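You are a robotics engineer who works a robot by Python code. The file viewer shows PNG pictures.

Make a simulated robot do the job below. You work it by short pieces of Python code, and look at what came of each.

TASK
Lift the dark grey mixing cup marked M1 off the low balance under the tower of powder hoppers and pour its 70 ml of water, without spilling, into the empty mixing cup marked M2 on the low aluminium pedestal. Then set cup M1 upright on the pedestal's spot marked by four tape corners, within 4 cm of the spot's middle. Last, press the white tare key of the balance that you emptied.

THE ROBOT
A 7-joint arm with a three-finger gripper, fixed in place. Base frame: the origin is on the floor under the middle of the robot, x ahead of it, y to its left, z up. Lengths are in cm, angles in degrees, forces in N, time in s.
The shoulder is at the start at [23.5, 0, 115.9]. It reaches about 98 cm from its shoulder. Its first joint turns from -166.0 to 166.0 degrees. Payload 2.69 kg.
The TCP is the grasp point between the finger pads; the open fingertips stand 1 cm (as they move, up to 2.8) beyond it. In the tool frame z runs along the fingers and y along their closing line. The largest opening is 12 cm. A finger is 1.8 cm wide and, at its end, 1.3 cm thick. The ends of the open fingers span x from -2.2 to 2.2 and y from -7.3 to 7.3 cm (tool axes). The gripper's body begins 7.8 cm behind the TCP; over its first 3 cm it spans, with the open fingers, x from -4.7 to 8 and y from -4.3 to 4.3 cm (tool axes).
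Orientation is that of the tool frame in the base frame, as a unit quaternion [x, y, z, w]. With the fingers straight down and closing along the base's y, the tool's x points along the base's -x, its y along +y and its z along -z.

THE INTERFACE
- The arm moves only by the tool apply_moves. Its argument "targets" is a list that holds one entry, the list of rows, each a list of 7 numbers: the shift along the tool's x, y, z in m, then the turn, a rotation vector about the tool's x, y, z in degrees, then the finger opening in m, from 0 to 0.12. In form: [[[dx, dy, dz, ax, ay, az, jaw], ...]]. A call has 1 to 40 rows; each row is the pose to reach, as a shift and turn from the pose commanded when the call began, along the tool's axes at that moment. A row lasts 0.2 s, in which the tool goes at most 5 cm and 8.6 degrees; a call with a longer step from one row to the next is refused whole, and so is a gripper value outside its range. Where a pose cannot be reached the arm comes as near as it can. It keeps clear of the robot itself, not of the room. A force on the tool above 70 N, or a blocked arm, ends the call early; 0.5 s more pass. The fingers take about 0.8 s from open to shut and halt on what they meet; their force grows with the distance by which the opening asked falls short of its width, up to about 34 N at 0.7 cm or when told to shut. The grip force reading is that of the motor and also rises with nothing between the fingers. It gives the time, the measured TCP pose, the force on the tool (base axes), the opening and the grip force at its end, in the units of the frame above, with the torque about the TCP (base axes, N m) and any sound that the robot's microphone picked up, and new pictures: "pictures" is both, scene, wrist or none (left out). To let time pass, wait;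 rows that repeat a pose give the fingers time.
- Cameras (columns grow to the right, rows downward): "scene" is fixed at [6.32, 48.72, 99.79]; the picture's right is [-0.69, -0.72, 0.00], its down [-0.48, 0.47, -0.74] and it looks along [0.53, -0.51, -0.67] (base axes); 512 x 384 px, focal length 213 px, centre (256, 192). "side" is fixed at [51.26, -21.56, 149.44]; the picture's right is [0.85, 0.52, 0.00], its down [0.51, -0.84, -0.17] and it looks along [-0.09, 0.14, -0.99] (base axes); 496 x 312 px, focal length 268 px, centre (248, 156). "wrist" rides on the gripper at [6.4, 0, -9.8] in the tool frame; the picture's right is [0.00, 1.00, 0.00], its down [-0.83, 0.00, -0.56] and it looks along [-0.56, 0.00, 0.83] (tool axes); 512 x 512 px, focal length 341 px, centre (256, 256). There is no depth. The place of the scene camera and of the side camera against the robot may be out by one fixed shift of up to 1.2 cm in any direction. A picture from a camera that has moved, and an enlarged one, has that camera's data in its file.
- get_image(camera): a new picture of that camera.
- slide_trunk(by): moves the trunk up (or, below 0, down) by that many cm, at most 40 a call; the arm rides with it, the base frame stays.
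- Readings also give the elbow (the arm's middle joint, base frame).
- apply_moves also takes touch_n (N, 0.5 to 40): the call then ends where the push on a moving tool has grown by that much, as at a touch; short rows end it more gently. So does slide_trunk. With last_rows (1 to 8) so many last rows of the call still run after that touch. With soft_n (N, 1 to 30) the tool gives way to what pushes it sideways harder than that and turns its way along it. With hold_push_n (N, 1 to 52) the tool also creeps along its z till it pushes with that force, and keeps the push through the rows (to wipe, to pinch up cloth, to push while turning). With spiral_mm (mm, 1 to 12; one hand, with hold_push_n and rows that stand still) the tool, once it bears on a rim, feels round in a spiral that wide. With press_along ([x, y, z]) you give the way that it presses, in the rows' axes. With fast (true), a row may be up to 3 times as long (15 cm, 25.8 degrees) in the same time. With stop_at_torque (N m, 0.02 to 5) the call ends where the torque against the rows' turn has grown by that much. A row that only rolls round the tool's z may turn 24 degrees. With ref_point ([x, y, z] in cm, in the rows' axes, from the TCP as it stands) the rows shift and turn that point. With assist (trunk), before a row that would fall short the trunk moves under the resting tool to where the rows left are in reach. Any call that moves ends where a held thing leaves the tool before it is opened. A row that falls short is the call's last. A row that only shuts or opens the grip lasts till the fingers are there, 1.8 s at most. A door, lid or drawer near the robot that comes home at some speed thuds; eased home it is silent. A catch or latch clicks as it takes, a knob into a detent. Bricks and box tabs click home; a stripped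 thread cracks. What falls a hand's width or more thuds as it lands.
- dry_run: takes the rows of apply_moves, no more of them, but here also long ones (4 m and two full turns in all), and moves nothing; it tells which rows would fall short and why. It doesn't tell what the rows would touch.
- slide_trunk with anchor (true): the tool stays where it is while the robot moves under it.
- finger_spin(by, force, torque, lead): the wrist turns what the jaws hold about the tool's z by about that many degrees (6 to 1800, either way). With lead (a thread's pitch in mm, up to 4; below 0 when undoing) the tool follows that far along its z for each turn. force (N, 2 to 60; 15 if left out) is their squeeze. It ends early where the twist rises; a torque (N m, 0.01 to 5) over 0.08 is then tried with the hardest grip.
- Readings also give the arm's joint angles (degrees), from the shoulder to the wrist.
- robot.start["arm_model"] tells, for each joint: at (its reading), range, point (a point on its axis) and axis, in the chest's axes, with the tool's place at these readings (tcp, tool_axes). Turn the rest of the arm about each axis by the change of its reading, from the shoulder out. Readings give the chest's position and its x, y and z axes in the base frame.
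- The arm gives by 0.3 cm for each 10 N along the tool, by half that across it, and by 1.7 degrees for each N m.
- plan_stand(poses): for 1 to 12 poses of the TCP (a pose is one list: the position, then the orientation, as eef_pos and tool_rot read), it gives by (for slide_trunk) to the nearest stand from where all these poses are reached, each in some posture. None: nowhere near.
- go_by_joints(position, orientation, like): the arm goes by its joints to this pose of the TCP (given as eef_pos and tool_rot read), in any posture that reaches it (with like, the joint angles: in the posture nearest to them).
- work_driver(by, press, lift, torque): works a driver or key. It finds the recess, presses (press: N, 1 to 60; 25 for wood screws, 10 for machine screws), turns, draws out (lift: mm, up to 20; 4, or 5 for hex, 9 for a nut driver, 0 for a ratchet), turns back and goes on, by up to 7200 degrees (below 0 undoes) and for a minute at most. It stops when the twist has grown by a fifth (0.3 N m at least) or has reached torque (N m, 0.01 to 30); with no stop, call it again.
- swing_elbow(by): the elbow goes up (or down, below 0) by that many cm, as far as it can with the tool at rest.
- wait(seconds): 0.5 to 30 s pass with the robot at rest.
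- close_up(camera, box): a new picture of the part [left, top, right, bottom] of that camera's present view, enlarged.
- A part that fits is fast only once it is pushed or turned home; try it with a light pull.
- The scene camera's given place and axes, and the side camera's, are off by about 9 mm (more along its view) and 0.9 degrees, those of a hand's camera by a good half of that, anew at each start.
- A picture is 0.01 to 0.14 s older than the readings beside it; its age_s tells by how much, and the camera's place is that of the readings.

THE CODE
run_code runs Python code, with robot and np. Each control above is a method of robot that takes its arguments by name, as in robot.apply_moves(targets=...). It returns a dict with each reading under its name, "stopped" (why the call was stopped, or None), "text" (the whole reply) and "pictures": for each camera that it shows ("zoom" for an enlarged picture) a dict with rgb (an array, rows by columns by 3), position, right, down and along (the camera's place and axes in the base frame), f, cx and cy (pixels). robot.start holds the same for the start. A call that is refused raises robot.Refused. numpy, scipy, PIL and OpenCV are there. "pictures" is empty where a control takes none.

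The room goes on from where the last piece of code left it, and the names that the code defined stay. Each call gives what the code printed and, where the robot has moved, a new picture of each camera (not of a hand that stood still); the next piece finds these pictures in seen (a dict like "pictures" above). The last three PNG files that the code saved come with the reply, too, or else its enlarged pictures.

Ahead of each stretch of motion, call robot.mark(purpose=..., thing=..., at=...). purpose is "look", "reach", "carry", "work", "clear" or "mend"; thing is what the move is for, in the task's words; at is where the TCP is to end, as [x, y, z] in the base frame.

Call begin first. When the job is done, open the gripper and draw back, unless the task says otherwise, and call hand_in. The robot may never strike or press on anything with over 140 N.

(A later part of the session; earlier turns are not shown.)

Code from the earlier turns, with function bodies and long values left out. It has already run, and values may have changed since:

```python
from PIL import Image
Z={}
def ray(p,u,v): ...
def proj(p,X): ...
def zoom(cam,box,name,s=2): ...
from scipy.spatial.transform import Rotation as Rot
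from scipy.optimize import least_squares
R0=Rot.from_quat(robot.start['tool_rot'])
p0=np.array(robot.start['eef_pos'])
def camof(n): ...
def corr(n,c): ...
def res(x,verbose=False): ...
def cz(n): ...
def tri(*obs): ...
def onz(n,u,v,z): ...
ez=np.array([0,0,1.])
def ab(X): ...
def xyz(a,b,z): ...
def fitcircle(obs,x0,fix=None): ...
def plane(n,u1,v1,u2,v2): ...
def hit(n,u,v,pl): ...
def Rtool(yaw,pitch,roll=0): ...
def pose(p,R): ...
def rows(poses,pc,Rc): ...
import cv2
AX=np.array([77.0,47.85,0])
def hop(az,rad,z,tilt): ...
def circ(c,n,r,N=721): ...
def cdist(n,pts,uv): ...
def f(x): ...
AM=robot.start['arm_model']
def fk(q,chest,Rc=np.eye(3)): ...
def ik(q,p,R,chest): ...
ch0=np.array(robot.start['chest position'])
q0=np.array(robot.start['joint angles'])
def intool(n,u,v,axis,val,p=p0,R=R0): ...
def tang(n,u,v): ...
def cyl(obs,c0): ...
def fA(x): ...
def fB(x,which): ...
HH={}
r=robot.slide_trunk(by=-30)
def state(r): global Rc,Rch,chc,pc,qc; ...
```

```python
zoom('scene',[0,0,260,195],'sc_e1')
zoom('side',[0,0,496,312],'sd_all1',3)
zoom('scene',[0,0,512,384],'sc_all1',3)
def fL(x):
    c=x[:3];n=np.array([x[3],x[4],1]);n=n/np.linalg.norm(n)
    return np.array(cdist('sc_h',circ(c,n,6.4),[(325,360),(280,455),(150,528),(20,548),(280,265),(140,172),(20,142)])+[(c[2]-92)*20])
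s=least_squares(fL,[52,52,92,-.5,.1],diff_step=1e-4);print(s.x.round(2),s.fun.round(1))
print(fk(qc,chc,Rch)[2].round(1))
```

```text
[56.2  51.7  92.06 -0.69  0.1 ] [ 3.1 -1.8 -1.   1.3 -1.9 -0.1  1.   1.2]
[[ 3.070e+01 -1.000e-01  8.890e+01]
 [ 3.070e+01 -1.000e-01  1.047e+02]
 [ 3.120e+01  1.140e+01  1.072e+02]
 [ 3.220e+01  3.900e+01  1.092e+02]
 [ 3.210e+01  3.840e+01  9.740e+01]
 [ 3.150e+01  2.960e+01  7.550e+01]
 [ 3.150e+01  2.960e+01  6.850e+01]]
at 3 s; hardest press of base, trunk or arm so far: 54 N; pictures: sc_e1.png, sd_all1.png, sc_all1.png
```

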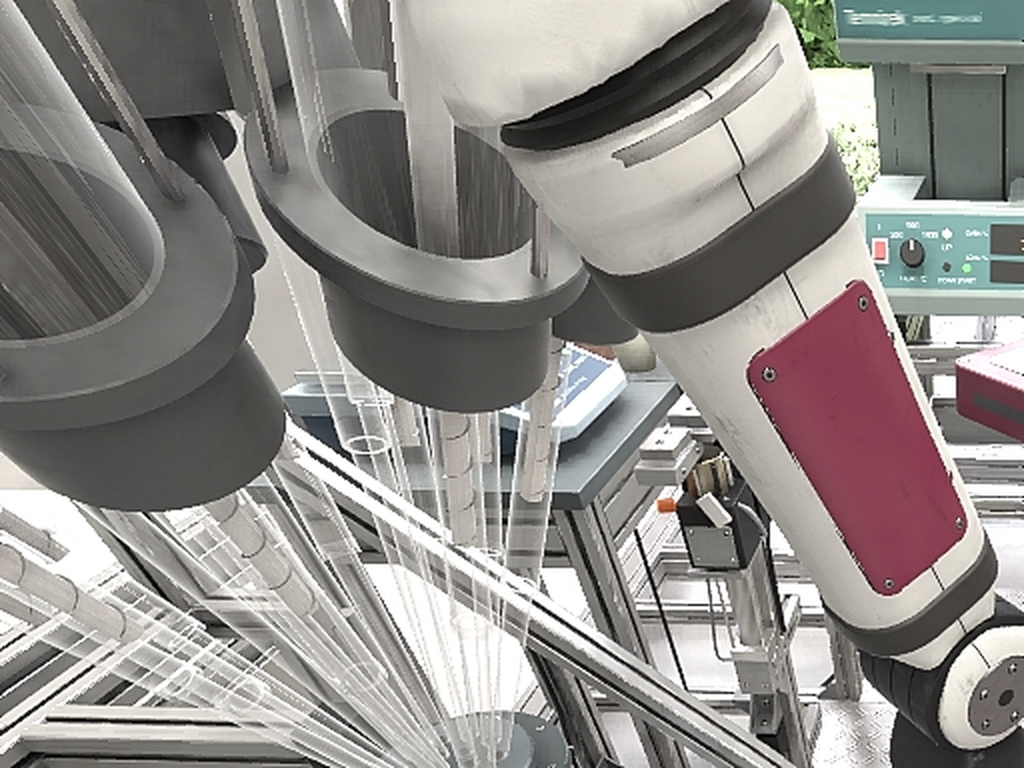

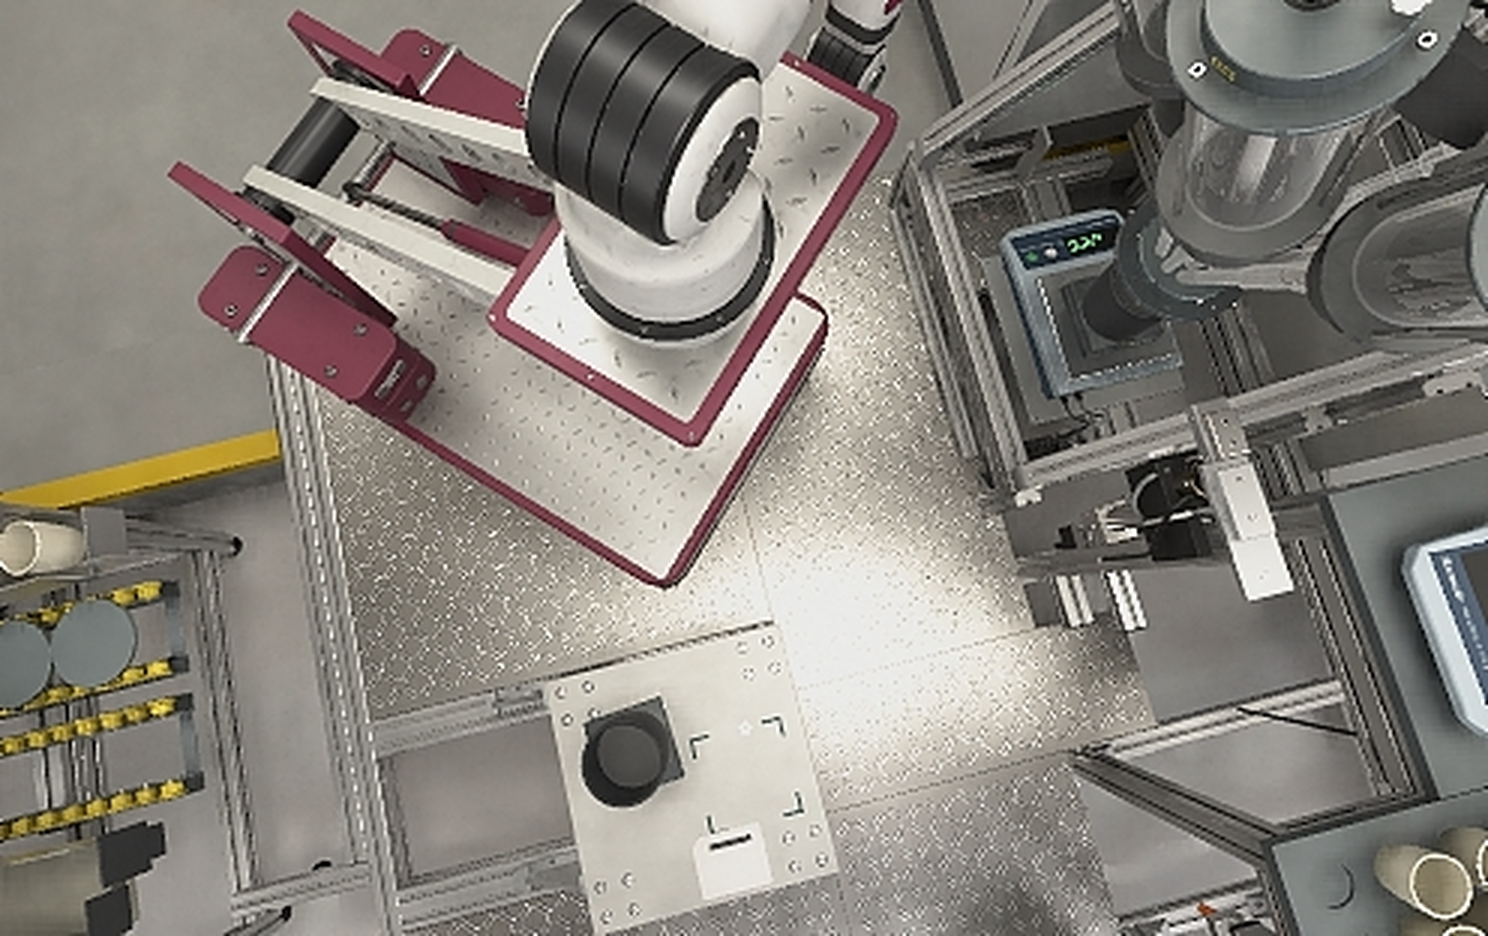

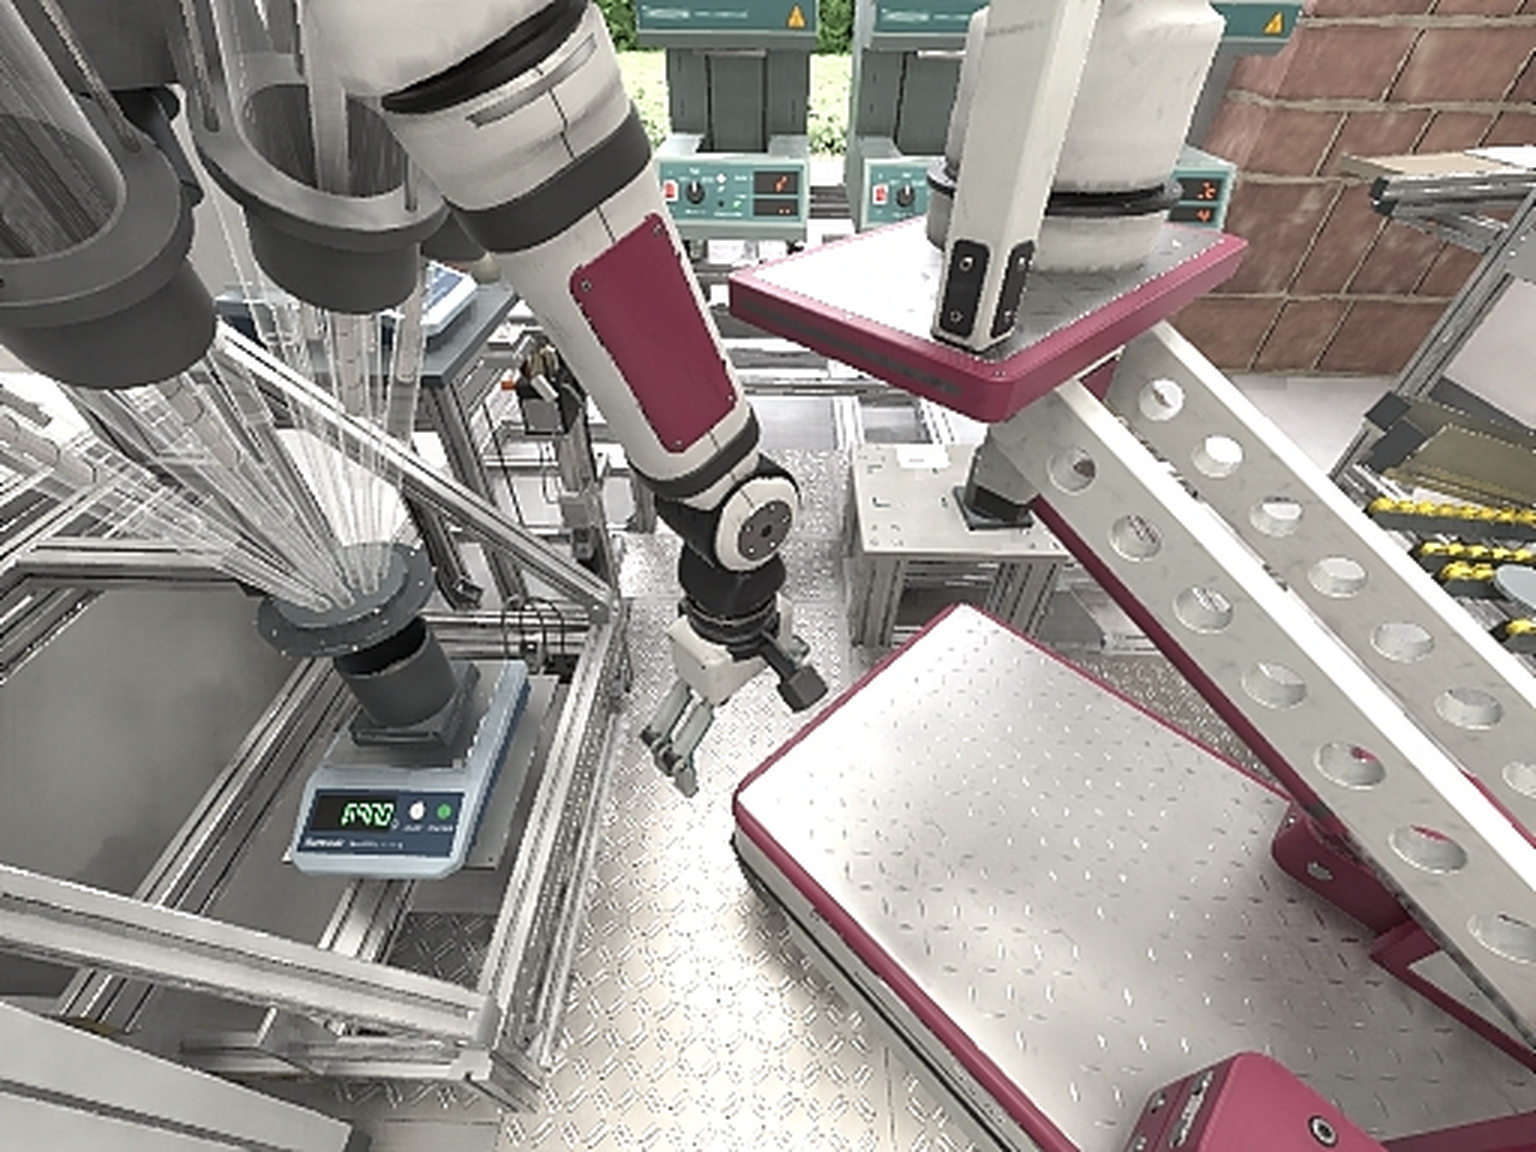

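```python
def ony(n,u,v,y):
    o,d=ray(cz(n),u,v);return (o+d*(y-o[1])/d[1])
h0=np.array([ony('sc_all',u,v,7.5) for u,v in [(1245,360),(1305,459),(1366,557),(1426,655),(1487,754)]])
h1=np.array([ony('sc_all1',u,v,7.5) for u,v in [(1072,469),(1137,537),(1204,609),(1274,685),(1351,765),(1430,851),(1517,940)]])
a0=np.degrees(np.arctan2(*(h0[0]-h0[-1])[[2,0]]));a1=np.degrees(np.arctan2(*(h1[0]-h1[-1])[[2,0]]))
print(h0.round(1),h1.round(1),a0,a1)
L=np.linalg.norm(chc-ch0)/2/np.sin(np.radians(a0-a1)/2);am=np.degrees(np.arctan2(chc[0]-ch0[0],ch0[2]-chc[2]));A1=am-(a0-a1)/2
piv=chc-L*np.array([np.cos(np.radians(A1)),0,np.sin(np.radians(A1))]);print(L,am,piv)
def chest_at(z): return np.array([piv[0]+np.sqrt(L**2-(z-piv[2])**2),0,z])
for z in (128.8,115.75,104.55,95,85,80,75,70.2): print(chest_at(z).round(1))
print('plate',tri(('sd_all1',692,436),('sc_all1',985,200)),onz('sd_all1',692,436,85),onz('sd_all1',494,317,85),onz('sd_all1',893,113,85),tri(('sd_all1',889,118),('sc_all1',738,275)))
print('mast',onz('sc_all1',975,352,85))
```

```text
[[13.1  7.5 84.1]
 [ 8.1  7.5 80.1]
 [ 3.2  7.5 76.1]
 [-1.8  7.5 72.1]
 [-6.9  7.5 68. ]] [[ 19.6   7.5  74. ]
 [ 13.8   7.5  71.2]
 [  8.1   7.5  68.3]
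 [  2.5   7.5  65.4]
 [ -3.4   7.5  62.6]
 [ -9.2   7.5  59.6]
 [-15.    7.5  56.8]] 38.910706776046204 26.341432242510407
61.046935524503816 33.05981558854439 [-2.37515480e+01  1.00000000e-02  7.70489164e+01]
[  8.6   0.  128.8]
[ 23.5   0.  115.8]
[ 30.8   0.  104.6]
[34.6  0.  95. ]
[36.8  0.  85. ]
[37.2  0.  80. ]
[37.3  0.  75. ]
[36.9  0.  70.2]
plate (array([ 40.7 , -11.59,  84.51]), [0.76, 0.76]) [ 40.11 -12.04  85.  ] [ 20.58 -11.88  85.  ] [40.09 21.58 85.  ] (array([39.98, 20.74, 85.2 ]), [0.12, 0.12])
mast [22.84 19.22 85.  ]
at 3 s; hardest press of base, trunk or arm so far: 54 N; pictures: none, as the robot has not moved
```

```python
q=q0
for z in np.linspace(115.75,104.55,12): q=ik(q,p0+[0,0,z-115.75],R0,chest_at(z))
print('minnorm',q.round(1),'actual',qc)
HOPS=[(np.array([67.26,26.19,92]),np.array([-.4,-.4,1])),(np.array([58.35,36.88,92.1]),np.array([-.73,-.15,1])),(np.array([56.2,51.7,92.1]),np.array([-.69,.1,1])),(np.array([58.35,36.88,92.1]),np.array([-.6,-.35,1])),(np.array([67.26,26.19,92]),np.array([-.3,-.63,1])),(np.array([80,25,92]),np.array([.1,-.69,1]))]
OB=[]
for c,n in HOPS:
    n=n/np.linalg.norm(n)
    for l in np.arange(-1.5,28.1,1.5): OB.append(circ(c+n*l,n,6.5,25))
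    for l in np.arange(-9.5,0,1.5): OB.append(circ(c+n*l,n,5,21))
    for l in np.arange(28,36,1.5): OB.append(circ(c+n*l,n,3,13))
    b=c-n*9;e=AX+ez*49+(b-AX-ez*b[2])*0.25
    for t in np.linspace(0,1,20): OB.append(circ(b+(e-b)*t,ez,1.8,7))
OB=np.vstack(OB)
OB2=np.vstack([circ(AX+ez*47.3,ez,9.3,60)]+[[xyz(68+t,b+db,28.5+t+dz) for t in np.arange(-2,45,1.5)] for b in (14.5,-42) for db in (-2,2) for dz in (-3,2)]+[[xyz(a,b,z) for a in (68,72) for b in (-47,-52,-57,-62) for z in range(20,72,3)]])
def segd(Pn,a,b):
    t=np.clip((Pn-a)@(b-a)/((b-a)@(b-a)+1e-9),0,1);return np.linalg.norm(Pn-a-np.outer(t,b-a),axis=1).min()
def clear(q,ch,O=None):
    O=OB if O is None else O
    p,R,pts,axs=fk(q,ch)
    return round(min(segd(O,pts[1],pts[1]+axs[2]*32)-6,segd(O,pts[3],pts[3])-8,segd(O,pts[3],pts[4])-6,segd(O,pts[4],pts[5])-5.5,segd(O,pts[5],pts[6])-5.5),1)
print('now',clear(qc,chc))
LIM=np.array(AM['range'])
def nullsweep(q,p,R,ch,step,n):
    out=[]
    for k in range(n):
        pc_,Rc_,pts,axs=fk(q,ch);J=np.r_[np.cross(axs,(pc_-pts)/100).T,axs.T*0.3];v=np.linalg.svd(J)[2][-1]
        w=pts[5]-pts[1];de=sum(v[i]*np.cross(axs[i],pts[3]-pts[i]) for i in range(3))
        v*=np.sign(de@np.cross(w,pts[3]-pts[1]))
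        q=ik(q+v*step,p,R,ch);out.append(q)
    return out
for z in (90,83,76):
    ch=chest_at(z)
    for nm,p,R in [('pre',xyz(74,-20.5,37),Rtool(45,18)),('grasp',xyz(89,-20.5,36.5),Rtool(45,18))]:
        q=ik([-50,90,0,100,0,-70,0],p,R,ch)
        for qq in [q]+nullsweep(q,p,R,ch,-5,24)[3::4]:
            print(z,nm,qq.round(),'elb',ab(fk(qq,ch)[2][3]).round(),clear(qq,ch),clear(qq,ch,OB2))
```

```text
minnorm [-95.4  77.3  -5.4 124.7 -14.2 -22.3 107.5] actual [-87.7  77.8   0.6 124.2   2.  -22.1  85.3]
now -1.9
90 pre [-51. 103.   3. 101.   6. -96.  -1.] elb [ 62. -21.  78.] -0.6 15.9
90 pre [-62. 103.  -4. 101.  16. -94.  11.] elb [ 61. -15.  78.] 0.5 15.9
90 pre [-73. 105. -12. 101.  25. -90.  22.] elb [58. -9. 77.] 4.4 15.9
90 pre [-84. 108. -19. 101.  33. -84.  33.] elb [54. -4. 75.] 9.8 15.9
90 pre [-95. 112. -26. 101.  40. -77.  43.] elb [49.  0. 72.] 16.4 15.9
90 pre [-106.  117.  -32.  101.   46.  -68.   53.] elb [43.  3. 69.] 19.3 15.9
90 pre [-117.  124.  -37.  101.   51.  -58.   62.] elb [37.  3. 66.] 19.3 15.9
90 grasp [-50. 102.   2.  78.   6. -72.  -2.] elb [ 63. -22.  79.] -1.4 2.6
90 grasp [-60. 102.  -9.  78.  14. -70.   9.] elb [ 62. -16.  78.] -0.6 2.6
90 grasp [-69. 105. -20.  78.  22. -67.  20.] elb [ 60. -11.  77.] 2.8 2.6
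90 grasp [-79. 109. -30.  78.  29. -62.  31.] elb [56. -7. 74.] 6.2 2.6
90 grasp [-87. 114. -40.  78.  36. -56.  41.] elb [53. -4. 71.] 6.2 2.6
90 grasp [-95. 121. -50.  78.  42. -49.  52.] elb [48. -3. 68.] 6.2 2.6
90 grasp [-102.  129.  -59.   78.   47.  -42.   63.] elb [44. -3. 64.] 6.2 2.6
83 pre [ -52.   94.    4.  114.    8. -100.   -1.] elb [ 65. -21.  77.] -1.3 15.9
83 pre [-63.  94.  -4. 114.  16. -98.  11.] elb [ 63. -15.  77.] -0.7 15.9
83 pre [-74.  95. -11. 114.  24. -93.  23.] elb [60. -8. 76.] 4.1 15.9
83 pre [-85.  98. -19. 114.  31. -88.  34.] elb [56. -3. 74.] 10.0 15.9
83 pre [-96. 103. -26. 114.  37. -80.  45.] elb [51.  2. 71.] 16.9 15.9
83 pre [-107.  109.  -32.  114.   41.  -72.   56.] elb [45.  5. 68.] 19.3 15.9
83 pre [-118.  115.  -38.  114.   45.  -63.   67.] elb [38.  6. 64.] 19.3 15.9
83 grasp [-51.  91.   2.  93.   7. -76.  -2.] elb [ 65. -22.  79.] -2.9 2.6
83 grasp [-61.  91.  -9.  93.  13. -74.  10.] elb [ 64. -16.  78.] -2.4 2.6
83 grasp [-71.  94. -19.  93.  19. -70.  21.] elb [ 62. -10.  77.] 1.8 2.6
83 grasp [-81.  98. -29.  93.  25. -66.  33.] elb [58. -5. 74.] 6.2 2.6
83 grasp [-90. 104. -39.  93.  30. -61.  45.] elb [54. -2. 71.] 6.2 2.6
83 grasp [-98. 112. -48.  93.  34. -54.  57.] elb [50.  0. 66.] 6.2 2.6
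83 grasp [-105.  120.  -56.   93.   36.  -47.   69.] elb [45.  1. 62.] 6.2 2.6
76 pre [ -52.   84.    5.  125.    9. -101.   -0.] elb [ 65. -21.  76.] -1.4 15.9
76 pre [-63.  84.  -4. 125.  16. -99.  12.] elb [ 64. -14.  77.] -0.9 15.9
76 pre [-74.  85. -12. 125.  22. -95.  24.] elb [61. -8. 76.] 4.0 15.9
76 pre [-86.  89. -20. 125.  28. -89.  35.] elb [57. -2. 73.] 10.5 15.9
76 pre [-97.  94. -28. 125.  32. -82.  47.] elb [52.  3. 70.] 17.6 15.9
76 pre [-107.  100.  -35.  125.   36.  -75.   58.] elb [46.  6. 66.] 19.3 15.9
76 pre [-117.  108.  -40.  125.   37.  -67.   70.] elb [40.  8. 61.] 19.3 15.9
76 grasp [-51.  81.   2. 103.   7. -76.  -2.] elb [ 65. -22.  79.] -3.1 2.6
76 grasp [-62.  81.  -9. 103.  12. -74.  10.] elb [ 64. -16.  78.] -2.6 2.6
76 grasp [-72.  84. -20. 103.  17. -71.  22.] elb [ 62. -10.  77.] 1.8 2.6
76 grasp [-82.  88. -30. 103.  21. -67.  34.] elb [59. -4. 74.] 6.2 2.6
76 grasp [-91.  95. -40. 103.  24. -63.  46.] elb [55. -0. 70.] 6.2 2.6
76 grasp [-99. 102. -49. 103.  26. -58.  59.] elb [51.  2. 65.] 6.2 2.6
76 grasp [-106.  111.  -57.  103.   27.  -52.   73.] elb [47.  3. 60.] 6.2 2.6
at 3 s; hardest press of base, trunk or arm so far: 54 N; pictures: none, as the robot has not moved
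```

```python
from scipy.spatial.transform import Slerp
def swivel(q,ch):
    pts=fk(q,ch)[2];w=pts[5]-pts[1];w/=np.linalg.norm(w);e=pts[3]-pts[1];e-=w*(e@w);u=ez-w*w[2];u/=np.linalg.norm(u)
    return round(float(np.degrees(np.arctan2(e@np.cross(u,w),e@u))),1)
def iksw(q,p,R,ch,sw):
    q=ik(q,p,R,ch)
    for i in range(60):
        d=swivel(q,ch)-sw
        if abs(d)<0.3:break
        q=nullsweep(q,p,R,ch,np.clip(d*1.3,-5,5),1)[0]
    return q
def rep(t,q,ch): print(t,q.round(),'sw',swivel(q,ch),'elb',fk(q,ch)[2][3].round(),'wr',fk(q,ch)[2][5].round(),clear(q,ch),clear(q,ch,OB2))
rep('start',q0,ch0);rep('now',qc,chc)
R1=Rtool(45,30);w1=np.array([24,27,66.]);p1=w1+R1.apply([0,0,23.5]);print(p1,ab(p1))
w0=pc-Rc.apply([0,0,23.5])
sl=Slerp([0,1],Rot.concatenate([Rc,R1]))
q=qc;qb=qc
for t in np.linspace(0,1,6)[1:]:
    R=sl(t);p=w0+(w1-w0)*t+R.apply([0,0,23.5]);q=ik(q,p,R,chc);rep('mn',q,chc);qb=iksw(qb,p,R,chc,-15);rep('   sw-15',qb,chc)
for dz in (-7,-14,-21):
    ch=chest_at(chc[2]+dz);q=ik(q,p1+ez*dz,R1,ch);rep('mn',q,ch);qb=iksw(qb,p1+ez*dz,R1,ch,-30);rep('   sw-30',qb,ch)
q=iksw(q,xyz(75,-20.5,37),Rtool(45,18),ch,58);rep('pre',q,ch)
for nm,p,R in [('grasp',xyz(89,-20.5,35),Rtool(45,18)),('out',xyz(70,-20.5,38),Rtool(45,18)),('mid',np.array([80,0,41]),Rtool(0,18)),('prepour',xyz(13,-67,45),Rtool(-45,18)),('p60',xyz(7,-67,47),Rtool(-45,18,60)),('p120',xyz(5,-67,49),Rtool(-45,18,120)),('set',xyz(14.9,-75,34),Rtool(-45,18)),('ret',xyz(14.9,-65,37),Rtool(-45,18))]:
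    q=ik(q,p,R,ch);rep(nm,q,ch);rep('    sw0',iksw(q,p,R,ch,0),ch)
```

```text
start [-85.  77.  -9. 124. -22. -22. 104.] sw 11.5 elb [ 27.  39. 121.] wr [31. 30. 88.] 1.6 46.5
now [-88.  78.   1. 124.   2. -22.  85.] sw -0.8 elb [ 32.  39. 109.] wr [32. 30. 76.] -1.9 39.5
[38.39075224 41.39075224 54.25      ] [56.41  2.12 54.25]
mn [-101.   82.   -8.  122.    9.  -27.   83.] sw 11.2 elb [ 24.  39. 107.] wr [30. 29. 73.] 6.4 38.7
   sw-15 [-79.  82.  10. 122.  35. -37.  41.] sw -14.8 elb [ 37.  39. 106.] wr [30. 29. 73.] -4.7 38.7
mn [-114.   87.  -15.  120.   18.  -31.   80.] sw 23.5 elb [ 16.  36. 103.] wr [28. 29. 72.] 13.5 38.4
   sw-15 [-82.  85.  10. 120.  39. -49.  32.] sw -14.9 elb [ 35.  39. 104.] wr [28. 29. 72.] -2.4 38.4
mn [-126.   93.  -22.  118.   28.  -32.   77.] sw 36.3 elb [ 9. 32. 99.] wr [27. 28. 70.] 18.4 37.7
   sw-15 [-86.  88.   9. 118.  42. -61.  26.] sw -14.9 elb [ 33.  39. 102.] wr [27. 28. 70.] -0.0 37.7
mn [-139.  100.  -28.  115.   40.  -31.   72.] sw 49.9 elb [ 3. 26. 95.] wr [25. 28. 68.] 21.0 37.1
   sw-15 [-89.  91.   9. 115.  44. -73.  19.] sw -15.0 elb [ 31.  39. 100.] wr [25. 28. 68.] 2.3 37.1
mn [-152.  108.  -34.  112.   55.  -28.   65.] sw 64.9 elb [-0. 19. 90.] wr [24. 27. 66.] 21.4 36.8
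   sw-15 [-92.  93.   9. 112.  45. -84.  13.] sw -14.9 elb [29. 39. 99.] wr [24. 27. 66.] 4.7 36.8
mn [-157.  108.  -34.  111.   61.  -22.   61.] sw 64.6 elb [ 1. 16. 83.] wr [24. 27. 59.] 21.4 32.0
   sw-30 [-87.  96.  17. 111.  43. -91.   5.] sw -29.8 elb [35. 39. 90.] wr [24. 27. 59.] 4.8 32.0
mn [-161.  108.  -35.  110.   66.  -18.   58.] sw 65.5 elb [ 2. 14. 76.] wr [24. 27. 52.] 23.3 27.4
   sw-30 [-90.  95.  18. 110.  46. -91.   6.] sw -30.2 elb [34. 39. 83.] wr [24. 27. 52.] 8.9 27.4
mn [-164.  108.  -36.  110.   70.  -16.   56.] sw 66.7 elb [ 3. 12. 68.] wr [24. 27. 45.] 26.0 23.6
   sw-30 [-93.  95.  18. 110.  48. -90.   6.] sw -30.1 elb [34. 39. 77.] wr [24. 27. 45.] 13.1 23.6
pre [-101.  106.  -30.  112.   39.  -75.   50.] sw 58.0 elb [32. 36. 70.] wr [52. 23. 44.] 18.4 14.9
grasp [-90. 108. -40.  89.  32. -59.  45.] sw 60.1 elb [39. 36. 69.] wr [62. 33. 42.] 7.2 3.7
    sw0 [-53.  94.  -0.  89.   8. -75.   0.] sw 0.1 elb [60. 31. 77.] wr [62. 33. 42.] -1.8 3.7
out [-104.  106.  -26.  119.   42.  -80.   52.] sw 55.9 elb [29. 36. 70.] wr [48. 19. 45.] 21.3 19.6
    sw0 [ -60.   95.   -0.  119.   15. -105.    9.] sw 0.1 elb [56. 33. 76.] wr [48. 19. 45.] -0.8 19.6
mid [-72. 118. -35. 125.  44. -74.  75.] sw 89.8 elb [49. 31. 63.] wr [58. -0. 48.] 12.8 17.1
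    sw0 [  -0.   93.   -0.  125.    0. -110.    0.] sw 0.1 elb [76.  0. 78.] wr [58. -0. 48.] 14.2 8.0
prepour [-41. 147. -36. 130.  48. -72. 109.] sw 147.3 elb [52. 10. 49.] wr [ 41. -22.  52.] 25.7 21.3
    sw0 [  80.   85.   -0.  130.  -34. -101.  -20.] sw 0.2 elb [ 44. -39.  83.] wr [ 41. -22.  52.] 26.0 42.6
p60 [-20. 150. -47. 128.  47. -84. 169.] sw 147.3 elb [54.  3. 48.] wr [ 36. -27.  54.] 26.0 21.8
    sw0 [ 91.  80.  -0. 128. -43. -92.  40.] sw 0.1 elb [ 36. -39.  87.] wr [ 36. -27.  54.] 26.0 42.6
p120 [ -2. 143. -57. 129.  42. -96. 223.] sw 135.9 elb [59. -3. 51.] wr [ 35. -28.  56.] 26.0 20.7
    sw0 [ 94.  76.  -0. 129. -46. -89. 102.] sw 0.0 elb [ 34. -39.  89.] wr [ 35. -28.  56.] 26.0 42.6
set [-42. 154. -45. 105.  52. -51. 100.] sw 146.8 elb [50.  8. 47.] wr [ 48. -27.  41.] 26.0 24.5
    sw0 [ 68.  97.  -0. 105. -22. -93.  -8.] sw 0.1 elb [ 51. -36.  75.] wr [ 48. -27.  41.] 26.0 42.3
ret [-48. 145. -26. 120.  57. -65.  96.] sw 146.0 elb [51. 13. 50.] wr [ 41. -20.  44.] 25.2 22.1
    sw0 [  79.   98.   -0.  120.  -33. -104.  -21.] sw 0.1 elb [ 44. -38.  74.] wr [ 41. -20.  44.] 26.0 42.6
at 3 s; hardest press of base, trunk or arm so far: 54 N; pictures: none, as the robot has not moved
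```

```python
print([onz('sc_all1',u,v,85) for u,v in [(933,333),(978,354),(1016,338),(1003,378)]])
for d in ([-10,0,0],[-25,0,0],[-40,15,0],[-55,10,10]):
    print(d,robot.dry_run(targets=[rows([(pc+d,Rc,12)],pc,Rc)])['text'])
def ikj1(q,p,R,ch,j1):
    q=ik(q,p,R,ch)
    for i in range(80):
        d=q[0]-j1
        if abs(d)<0.2:break
        q=nullsweep(q,p,R,ch,np.clip(-d*1.3,-5,5),1)[0]
    return q
for a_,z_ in ((72,52),(72,55),(68,55),(72,58)):
    p1=xyz(a_,-20.5,z_);R1=Rtool(45,18)
    q1=ikj1([-85,105,-20,112,33,-85,34],p1,R1,chc,-85);rep('T',q1,chc)
    print('  path',[clear(qc+(q1-qc)*t,chc) for t in np.linspace(0,1,11)])
    print('  tcp',[ab(fk(qc+(q1-qc)*t,chc)[0]).round().tolist() for t in np.linspace(0,1,6)])
    q=q1
    for dz in np.linspace(0,37-z_,4)[1:]:
        ch=chest_at(chc[2]+dz);q=ikj1(q,p1+ez*dz,R1,ch,-86);rep('    ',q,ch);print('         drift25',clear(iksw(q,p1+ez*dz,R1,ch,25),ch))
```

```text
[array([25.82, 18.78, 85.  ]), array([22.59, 19.32, 85.  ]), array([22.31, 16.03, 85.  ]), array([20.21, 20.81, 85.  ])]
[-10, 0, 0] every row is in reach
[-25, 0, 0] every row is in reach
[-40, 15, 0] would fall short: row 1 (row 1: the arm would meet the robot's body; short by 7.0 cm and 0.0 degrees; another posture of the arm reaches the last pose; with assist the robot looks for a place from which the rows are in reach)
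[-55, 10, 10] would fall short: row 1 (row 1: the arm would meet the robot's body; short by 20.0 cm and 0.0 degrees; another posture of the arm reaches the last pose; with assist the robot looks for a place from which the rows are in reach)
T [-85. 110. -26. 101.  33. -81.  40.] sw 51.3 elb [36. 35. 88.] wr [50. 21. 59.] 6.4 19.3
  path [np.float64(-1.9), np.float64(-1.2), np.float64(-0.3), np.float64(0.4), np.float64(1.2), np.float64(2.0), np.float64(2.9), np.float64(3.8), np.float64(4.6), np.float64(5.5), np.float64(6.4)]
  tcp [[43.0, -1.0, 52.0], [51.0, -5.0, 49.0], [58.0, -9.0, 47.0], [64.0, -14.0, 47.0], [69.0, -18.0, 49.0], [72.0, -20.0, 52.0]]
     [-86. 109. -23. 102.  34. -83.  38.] sw 47.1 elb [37. 35. 83.] wr [50. 21. 54.] 8.0 17.7
         drift25 -1.2
     [-86. 109. -20. 103.  34. -85.  36.] sw 42.4 elb [38. 36. 79.] wr [50. 21. 49.] 9.4 17.2
         drift25 2.0
     [-86. 108. -18. 104.  35. -86.  35.] sw 38.8 elb [40. 36. 74.] wr [50. 21. 44.] 11.3 17.8
         drift25 6.1
T [-85. 106. -26. 106.  31. -83.  41.] sw 50.3 elb [36. 36. 90.] wr [50. 21. 62.] 4.9 20.6
  path [np.float64(-1.9), np.float64(-1.4), np.float64(-0.6), np.float64(0.0), np.float64(0.7), np.float64(1.3), np.float64(2.0), np.float64(2.7), np.float64(3.5), np.float64(4.2), np.float64(4.9)]
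  tcp [[43.0, -1.0, 52.0], [50.0, -5.0, 49.0], [57.0, -9.0, 48.0], [64.0, -14.0, 49.0], [69.0, -18.0, 51.0], [72.0, -20.0, 55.0]]
     [-86. 105. -23. 108.  32. -85.  39.] sw 45.2 elb [37. 37. 85.] wr [50. 21. 56.] 6.7 18.2
         drift25 -2.2
     [-86. 104. -20. 109.  33. -87.  37.] sw 40.1 elb [39. 37. 79.] wr [50. 21. 50.] 8.5 17.2
         drift25 1.7
     [-86. 104. -18. 110.  34. -88.  35.] sw 36.6 elb [40. 37. 74.] wr [50. 21. 44.] 11.1 17.8
         drift25 6.5
T [-85. 107. -22. 110.  32. -89.  40.] sw 47.6 elb [35. 36. 90.] wr [47. 18. 62.] 5.3 24.1
  path [np.float64(-1.9), np.float64(-1.3), np.float64(-0.5), np.float64(0.1), np.float64(0.8), np.float64(1.5), np.float64(2.3), np.float64(3.0), np.float64(3.8), np.float64(4.6), np.float64(5.3)]
  tcp [[43.0, -1.0, 52.0], [50.0, -5.0, 49.0], [56.0, -9.0, 48.0], [61.0, -13.0, 49.0], [65.0, -17.0, 51.0], [68.0, -20.0, 55.0]]
     [-86. 106. -19. 112.  34. -91.  38.] sw 41.8 elb [37. 36. 84.] wr [47. 18. 56.] 7.3 22.1
         drift25 -0.3
     [-86. 105. -16. 113.  35. -93.  36.] sw 36.2 elb [39. 37. 79.] wr [47. 18. 50.] 9.2 21.2
         drift25 4.1
     [-86. 105. -14. 114.  35. -94.  35.] sw 32.2 elb [40. 37. 73.] wr [47. 18. 44.] 11.9 21.7
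         drift25 9.1
T [-85. 103. -27. 111.  29. -85.  42.] sw 49.3 elb [36. 37. 93.] wr [50. 21. 65.] 3.5 22.2
  path [np.float64(-1.9), np.float64(-1.5), np.float64(-0.9), np.float64(-0.4), np.float64(0.1), np.float64(0.7), np.float64(1.2), np.float64(1.7), np.float64(2.3), np.float64(2.9), np.float64(3.5)]
  tcp [[43.0, -1.0, 52.0], [50.0, -5.0, 50.0], [57.0, -9.0, 49.0], [63.0, -14.0, 51.0], [68.0, -18.0, 54.0], [72.0, -20.0, 58.0]]
     [-86. 101. -23. 113.  31. -87.  39.] sw 43.4 elb [38. 37. 87.] wr [50. 21. 58.] 5.5 18.9
         drift25 -3.2
     [-86. 100. -20. 115.  32. -89.  37.] sw 38.0 elb [40. 38. 80.] wr [50. 21. 51.] 7.7 17.3
         drift25 1.5
     [-86. 100. -18. 115.  33. -90.  35.] sw 34.8 elb [41. 38. 73.] wr [50. 21. 44.] 11.0 17.8
         drift25 7.1
at 3 s; hardest press of base, trunk or arm so far: 54 N; pictures: scene, wrist, side
```

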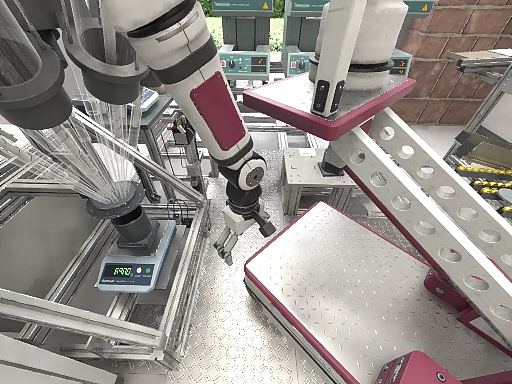

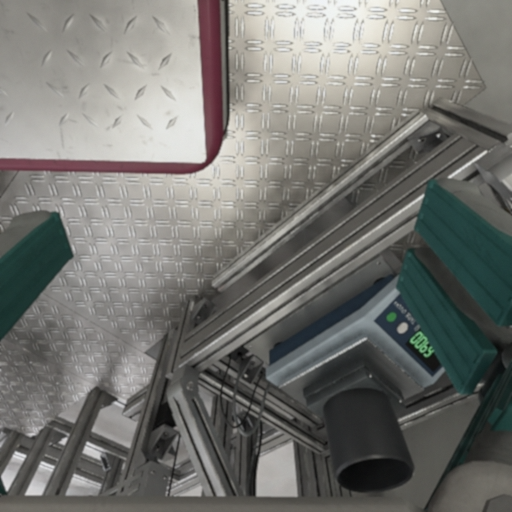

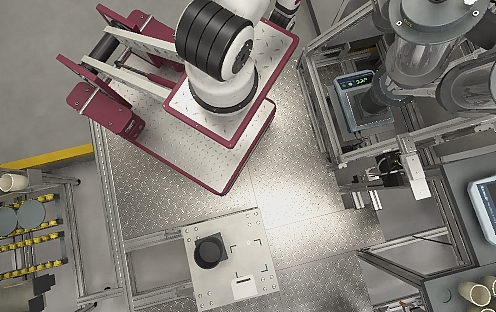

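```python
R1=Rtool(45,18);p1=xyz(73,-20.5,52);w1=p1-R1.apply([0,0,23.5]);w0=pc-Rc.apply([0,0,23.5])
sl=Slerp([0,1],Rot.concatenate([Rc,R1]))
def sm(t): t=np.clip(t,0,1);return t*t*(3-2*t)
def pathA(t):
    R=sl(t**1.3);w=w0.copy();w[:2]+=(w1-w0)[:2]*t**2.2;w[2]+=(w1-w0)[2]*(1-(1-t)**1.7)
    return w+R.apply([0,0,23.5]),R
qa=qb=qm=qc
for t in np.linspace(0,1,11)[1:]:
    p,R=pathA(t);qa=ikj1(qa,p,R,chc,-87);qb=iksw(qb,p,R,chc,0);qm=ik(qm,p,R,chc)
    print(round(t,1),ab(p).round(),qa.round(),clear(qa,chc),'| sw0',clear(qb,chc),'| mn j1',qm[0].round())
```

```text
0.1 [45. -2. 49.] [-87.  82.   1. 120.  11. -24.  75.] -0.8 | sw0 -0.1 | mn j1 -91.0
0.2 [47. -3. 47.] [-87.  86.   0. 117.  18. -28.  65.] -0.0 | sw0 0.2 | mn j1 -95.0
0.3 [50. -5. 45.] [-87.  89.  -1. 114.  24. -33.  57.] 1.0 | sw0 0.5 | mn j1 -99.0
0.4 [53. -6. 44.] [-87.  92.  -3. 111.  27. -38.  52.] 2.0 | sw0 0.5 | mn j1 -103.0
0.5 [56. -8. 44.] [-87.  95.  -5. 109.  29. -44.  47.] 3.0 | sw0 -0.3 | mn j1 -107.0
0.6 [ 60. -10.  44.] [-87.  98.  -8. 107.  30. -51.  44.] 4.0 | sw0 -1.8 | mn j1 -110.0
0.7 [ 63. -13.  45.] [-87. 101. -12. 105.  30. -58.  42.] 4.9 | sw0 -4.1 | mn j1 -113.0
0.8 [ 67. -15.  47.] [-87. 104. -17. 103.  31. -65.  41.] 5.8 | sw0 -6.4 | mn j1 -114.0
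0.9 [ 70. -18.  49.] [-87. 107. -22. 101.  32. -72.  41.] 6.6 | sw0 -7.7 | mn j1 -115.0
1.0 [ 73. -20.  52.] [-87. 111. -28.  99.  34. -79.  42.] 7.6 | sw0 -6.0 | mn j1 -114.0
at 3 s; hardest press of base, trunk or arm so far: 54 N; pictures: none, as the robot has not moved
```

```python
pcmd,Rcmd=pc.copy(),Rc
def go(poses,dry=True,**kw):
    global pcmd,Rcmd
    rw=rows(poses,pcmd,Rcmd)
    if dry:
        d=robot.dry_run(targets=[rw])['text']
        if 'every row' not in d: print(d);return None
    r=robot.apply_moves(targets=[rw],**kw);print(r['text']);state(r)
    if r['stopped']: pcmd,Rcmd=pc.copy(),Rc
    else: pcmd,Rcmd=np.array(poses[-1][0],float),poses[-1][1]
    rep('now',qc,chc);print('err',(pc-pcmd).round(2),(Rc*Rcmd.inv()).as_rotvec(degrees=True).round(2))
    return r
ps=[pathA(t)+(12,) for t in (0.015,0.04,0.075,0.12,0.18,0.24,0.3,0.36,0.4)]
robot.mark(purpose='mend',thing='elbow clear of the powder hoppers',at=ps[-1][0].round(1).tolist())
r=go(ps)
```

```text
t: 4.9
eef_pos: [31.21, 29.75, 51.9]
tool_rot: [-0.012, 1.0, 0.001, 0.003]
force: [-0.4, -1.0, -0.3]
moment: [-0.01, 0.03, 0.0]
opening: 12.0
grasp_force: 0.1
joint angles: [-87.6, 77.7, 1.4, 124.3, 4.5, -22.0, 82.2]
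elbow: [32.4, 38.9, 109.41]
joints allow a turn about the tool's z of: [190.0, -10.0]
the forearm leant on something, up to 68 N
trunk travel left (down, up): [-34.4, 24.2]
chest position: [30.76, -0.01, 104.55]
chest axes: [[1.0, -0.0002, -0.0007], [0.0002, 1.0, -0.0012], [0.0007, 0.0012, 1.0]]
hardest press of base, trunk or arm so far: 64 N
stops so far: 2
stopped in row 2: the arm was blocked (forearm on something outside); the commanded pose is now the measured one
now [-88.  78.   1. 124.   4. -22.  82.] sw -1.9 elb [ 32.  39. 109.] wr [31. 30. 76.] -1.9 39.9
err [0. 0. 0.] [0. 0. 0.]
at 5 s; hardest press of base, trunk or arm so far: 64 N; pictures: scene, wrist, side
```

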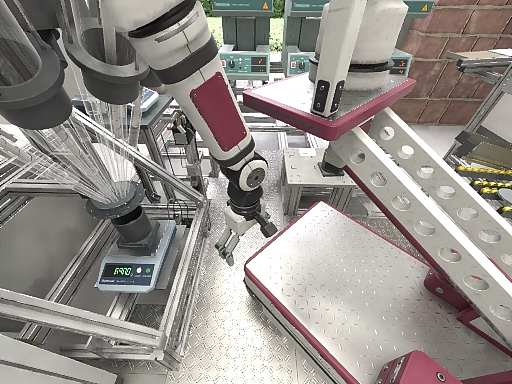

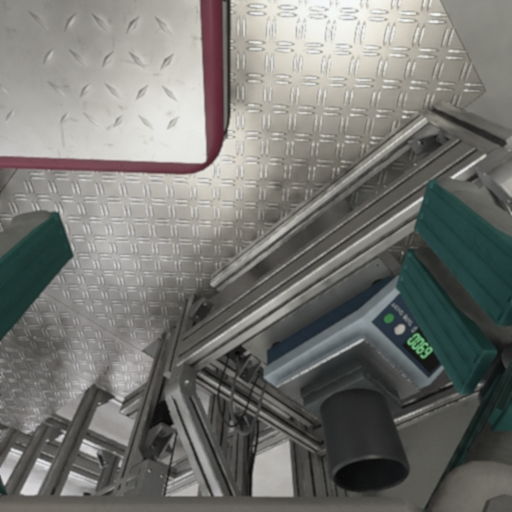

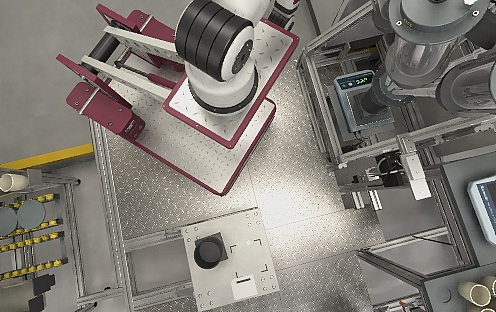

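```python
def vdir(lines):
    A=np.array([plane(*l)[0] for l in lines]);v=np.linalg.svd(A)[2][-1];v*=np.sign(v[2]);return v.round(3),round(np.degrees(np.arctan2(v[1],v[0]))%360,1),round(np.degrees(np.arccos(v[2])),1),(A@v).round(3)
print('C',vdir([('sc_h',318,0,385,238),('sc_h',757,0,738,378),('sc_h',583,0,598,345),('sd_h',374,0,392,65)]))
print('A',vdir([('sc_h',965,80,930,258),('sc_h',818,0,793,215),('sd_h',497,180,478,355),('sd_h',825,180,718,340)]))
print('L',vdir([('sc_h',75,0,240,272),('sc_h',0,10,215,305)]))
zoom('side',[375,0,496,76],'sd_h2',2)
zoom('side',[400,30,496,135],'sd_h3',2)
zoom('scene',[40,0,220,80],'sc_h2',2)
```

```text
C (array([-0.611, -0.086,  0.787]), np.float64(188.0), np.float64(38.1), array([-0.024,  0.006,  0.026,  0.01 ]))
A (array([-0.313, -0.317,  0.895]), np.float64(225.3), np.float64(26.4), array([ 0.001, -0.007, -0.014,  0.01 ]))
L (array([-0.935,  0.07 ,  0.348]), np.float64(175.7), np.float64(69.7), array([-0., -0.]))
at 5 s; hardest press of base, trunk or arm so far: 64 N; pictures: sd_h2.png, sd_h3.png, sc_h2.png
```

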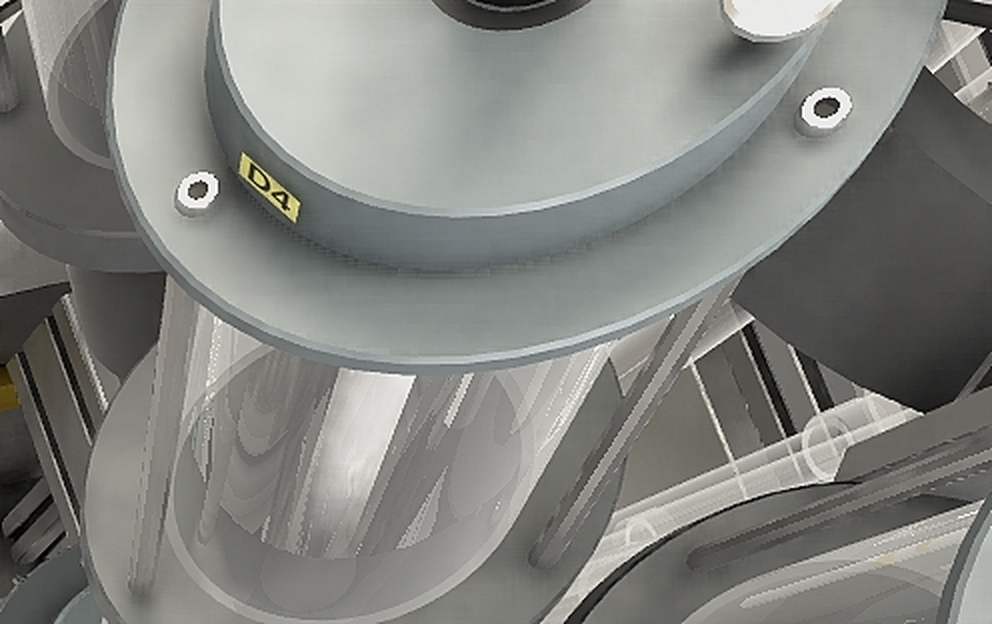

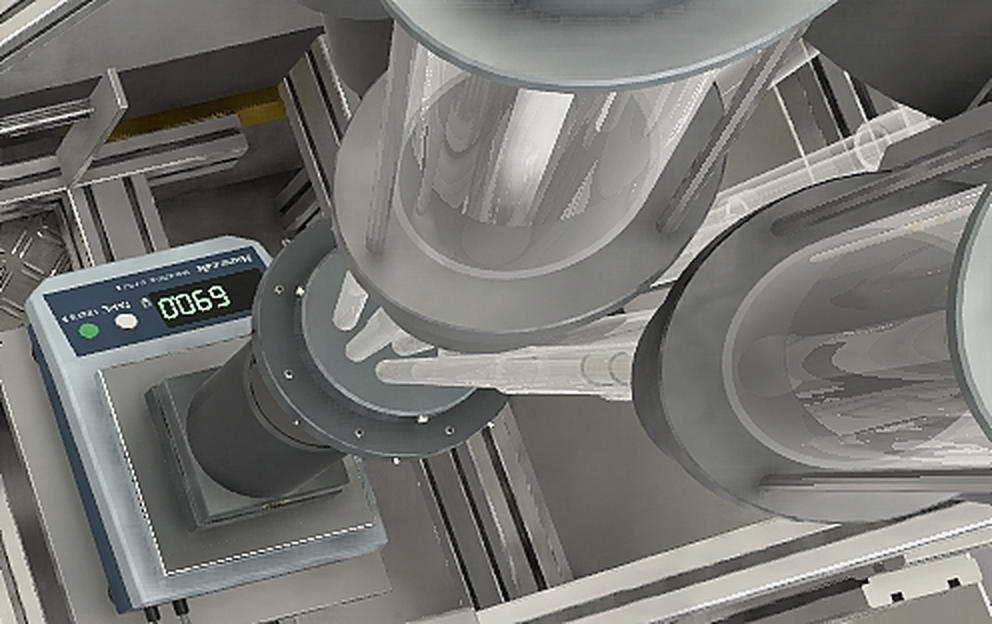

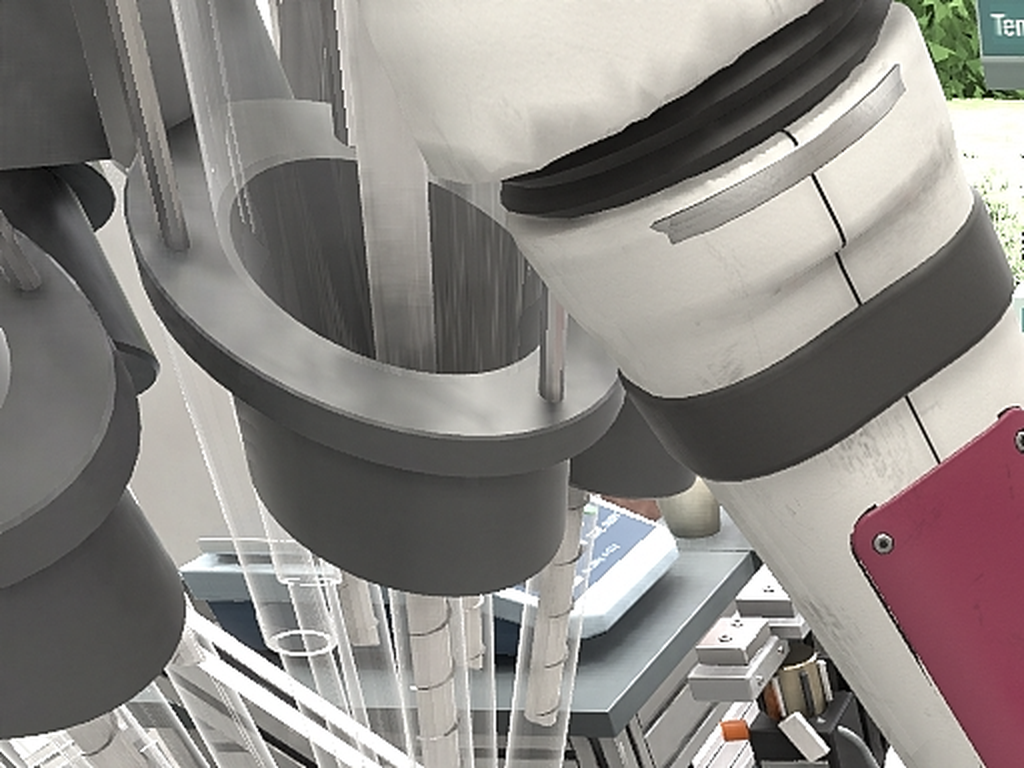

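```python
import re
from scipy.optimize import minimize
def short_for(j1,wt,ch):
    f=lambda x:np.linalg.norm(fk([j1,x[0],x[1],x[2],0,0,0],ch)[2][5]-wt)
    s=minimize(f,[95,20,80],bounds=[(-84,118),(-147,147),(2,147)]);return round(s.fun,1),s.x.round()
wc=pc-Rc.apply([0,0,23.5])
for wt in ([-8.5,44.7,75.3],[-23.5,39.7,85.3],[5,68,80],[15,70,78],[0,45,70],[10,40,50],[22,38,49.5]):
    wt=np.array(wt,float)
    t=robot.dry_run(targets=[rows([(pc+wt-wc,Rc,12)],pc,Rc)])['text']
    print(wt,t[:140]);print('    ',[(j,)+short_for(j,wt,chc) for j in (-82,-86,-90)])
```

```text
[-8.5 44.7 75.3] would fall short: row 1 (row 1: the arm would meet the robot's body; short by 7.1 cm and 0.0 degrees; another posture of the arm reaches the
     [(-82, np.float64(7.8), array([118.,  80.,  84.])), (-86, np.float64(5.6), array([118.,  82.,  80.])), (-90, np.float64(3.4), array([118.,  83.,  75.]))]
[-23.5  39.7  85.3] would fall short: row 1 (row 1: the arm would meet the robot's body; short by 20.0 cm and 0.0 degrees; another posture of the arm reaches th
     [(-82, np.float64(20.5), array([118.,  88.,  98.])), (-86, np.float64(18.0), array([118.,  90.,  95.])), (-90, np.float64(15.6), array([116.,  90.,  91.]))]
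[ 5. 68. 80.] would fall short: row 1 (row 1: the arm would meet the robot's body; short by 7.0 cm and 0.0 degrees; no clear posture reaches the last pose
     [(-82, np.float64(7.7), array([111.,  90.,  53.])), (-86, np.float64(6.1), array([111.,  90.,  47.])), (-90, np.float64(4.8), array([110.,  90.,  40.]))]
[15. 70. 78.] would fall short: row 1 (row 1: the arm would meet the robot's body; short by 3.6 cm and 0.0 degrees; no clear posture reaches the last pose
     [(-82, np.float64(4.5), array([112.,  90.,  39.])), (-86, np.float64(3.5), array([111.,  90.,  32.])), (-90, np.float64(2.7), array([111.,  90.,  25.]))]
[ 0. 45. 70.] would fall short: row 1 (row 1: the arm would meet the robot's body; short by 1.1 cm and 0.0 degrees; another posture of the arm reaches the
     [(-82, np.float64(1.9), array([118.,  72.,  76.])), (-86, np.float64(0.0), array([117.,  72.,  71.])), (-90, np.float64(0.0), array([109.,  60.,  71.]))]
[10. 40. 50.] would fall short: row 1 (row 1: the arm would meet the robot's body; short by 4.9 cm and 0.0 degrees; the last pose is in reach with the tru
     [(-82, np.float64(6.3), array([118.,  40.,  69.])), (-86, np.float64(5.1), array([118.,  38.,  66.])), (-90, np.float64(3.9), array([118.,  35.,  62.]))]
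[22.  38.  49.5] would fall short: row 1 (row 1: the arm would meet the robot's body; short by 0.6 cm and 0.0 degrees; the last pose is in reach with the tru
     [(-82, np.float64(1.1), array([118.,  24.,  65.])), (-86, np.float64(0.4), array([118.,  20.,  62.])), (-90, np.float64(0.0), array([118.,  16.,  61.]))]
at 5 s; hardest press of base, trunk or arm so far: 64 N; pictures: scene, wrist, side
```

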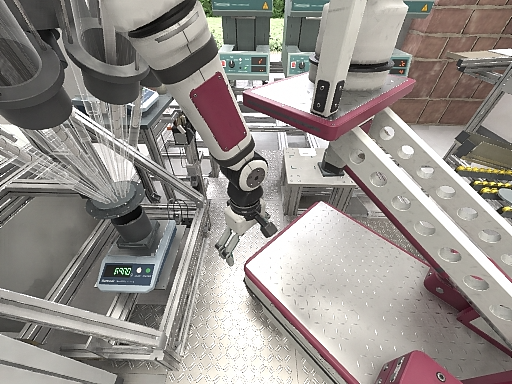

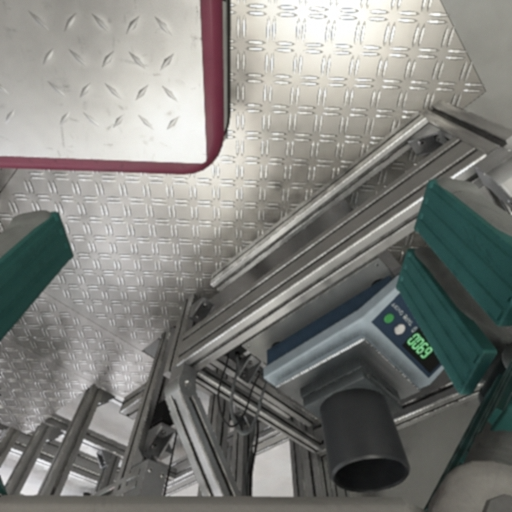

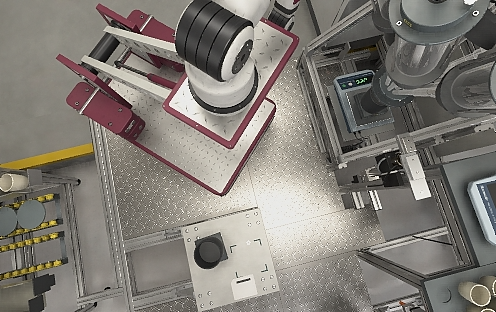

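```python
r=robot.wait(seconds=0.5);print(r['text']);state(r)
```

```text
t: 5.4
eef_pos: [31.17, 29.76, 51.9]
tool_rot: [-0.013, 1.0, -0.001, 0.002]
force: [0.6, -0.3, -0.1]
mean force: [-0.01, -0.01, -0.25]
moment: [-0.01, -0.02, 0.0]
opening: 12.0
grasp_force: 0.0
joint angles: [-87.6, 77.7, 1.4, 124.3, 4.6, -22.0, 82.2]
elbow: [32.05, 38.95, 109.38]
trunk travel left (down, up): [-34.4, 24.2]
chest position: [30.72, 0.0, 104.56]
chest axes: [[1.0, 0.0, -0.0007], [0.0, 1.0, -0.0012], [0.0007, 0.0012, 1.0]]
hardest press of base, trunk or arm so far: 64 N
stops so far: 2
at 5 s; hardest press of base, trunk or arm so far: 64 N; pictures: scene, wrist, side
```

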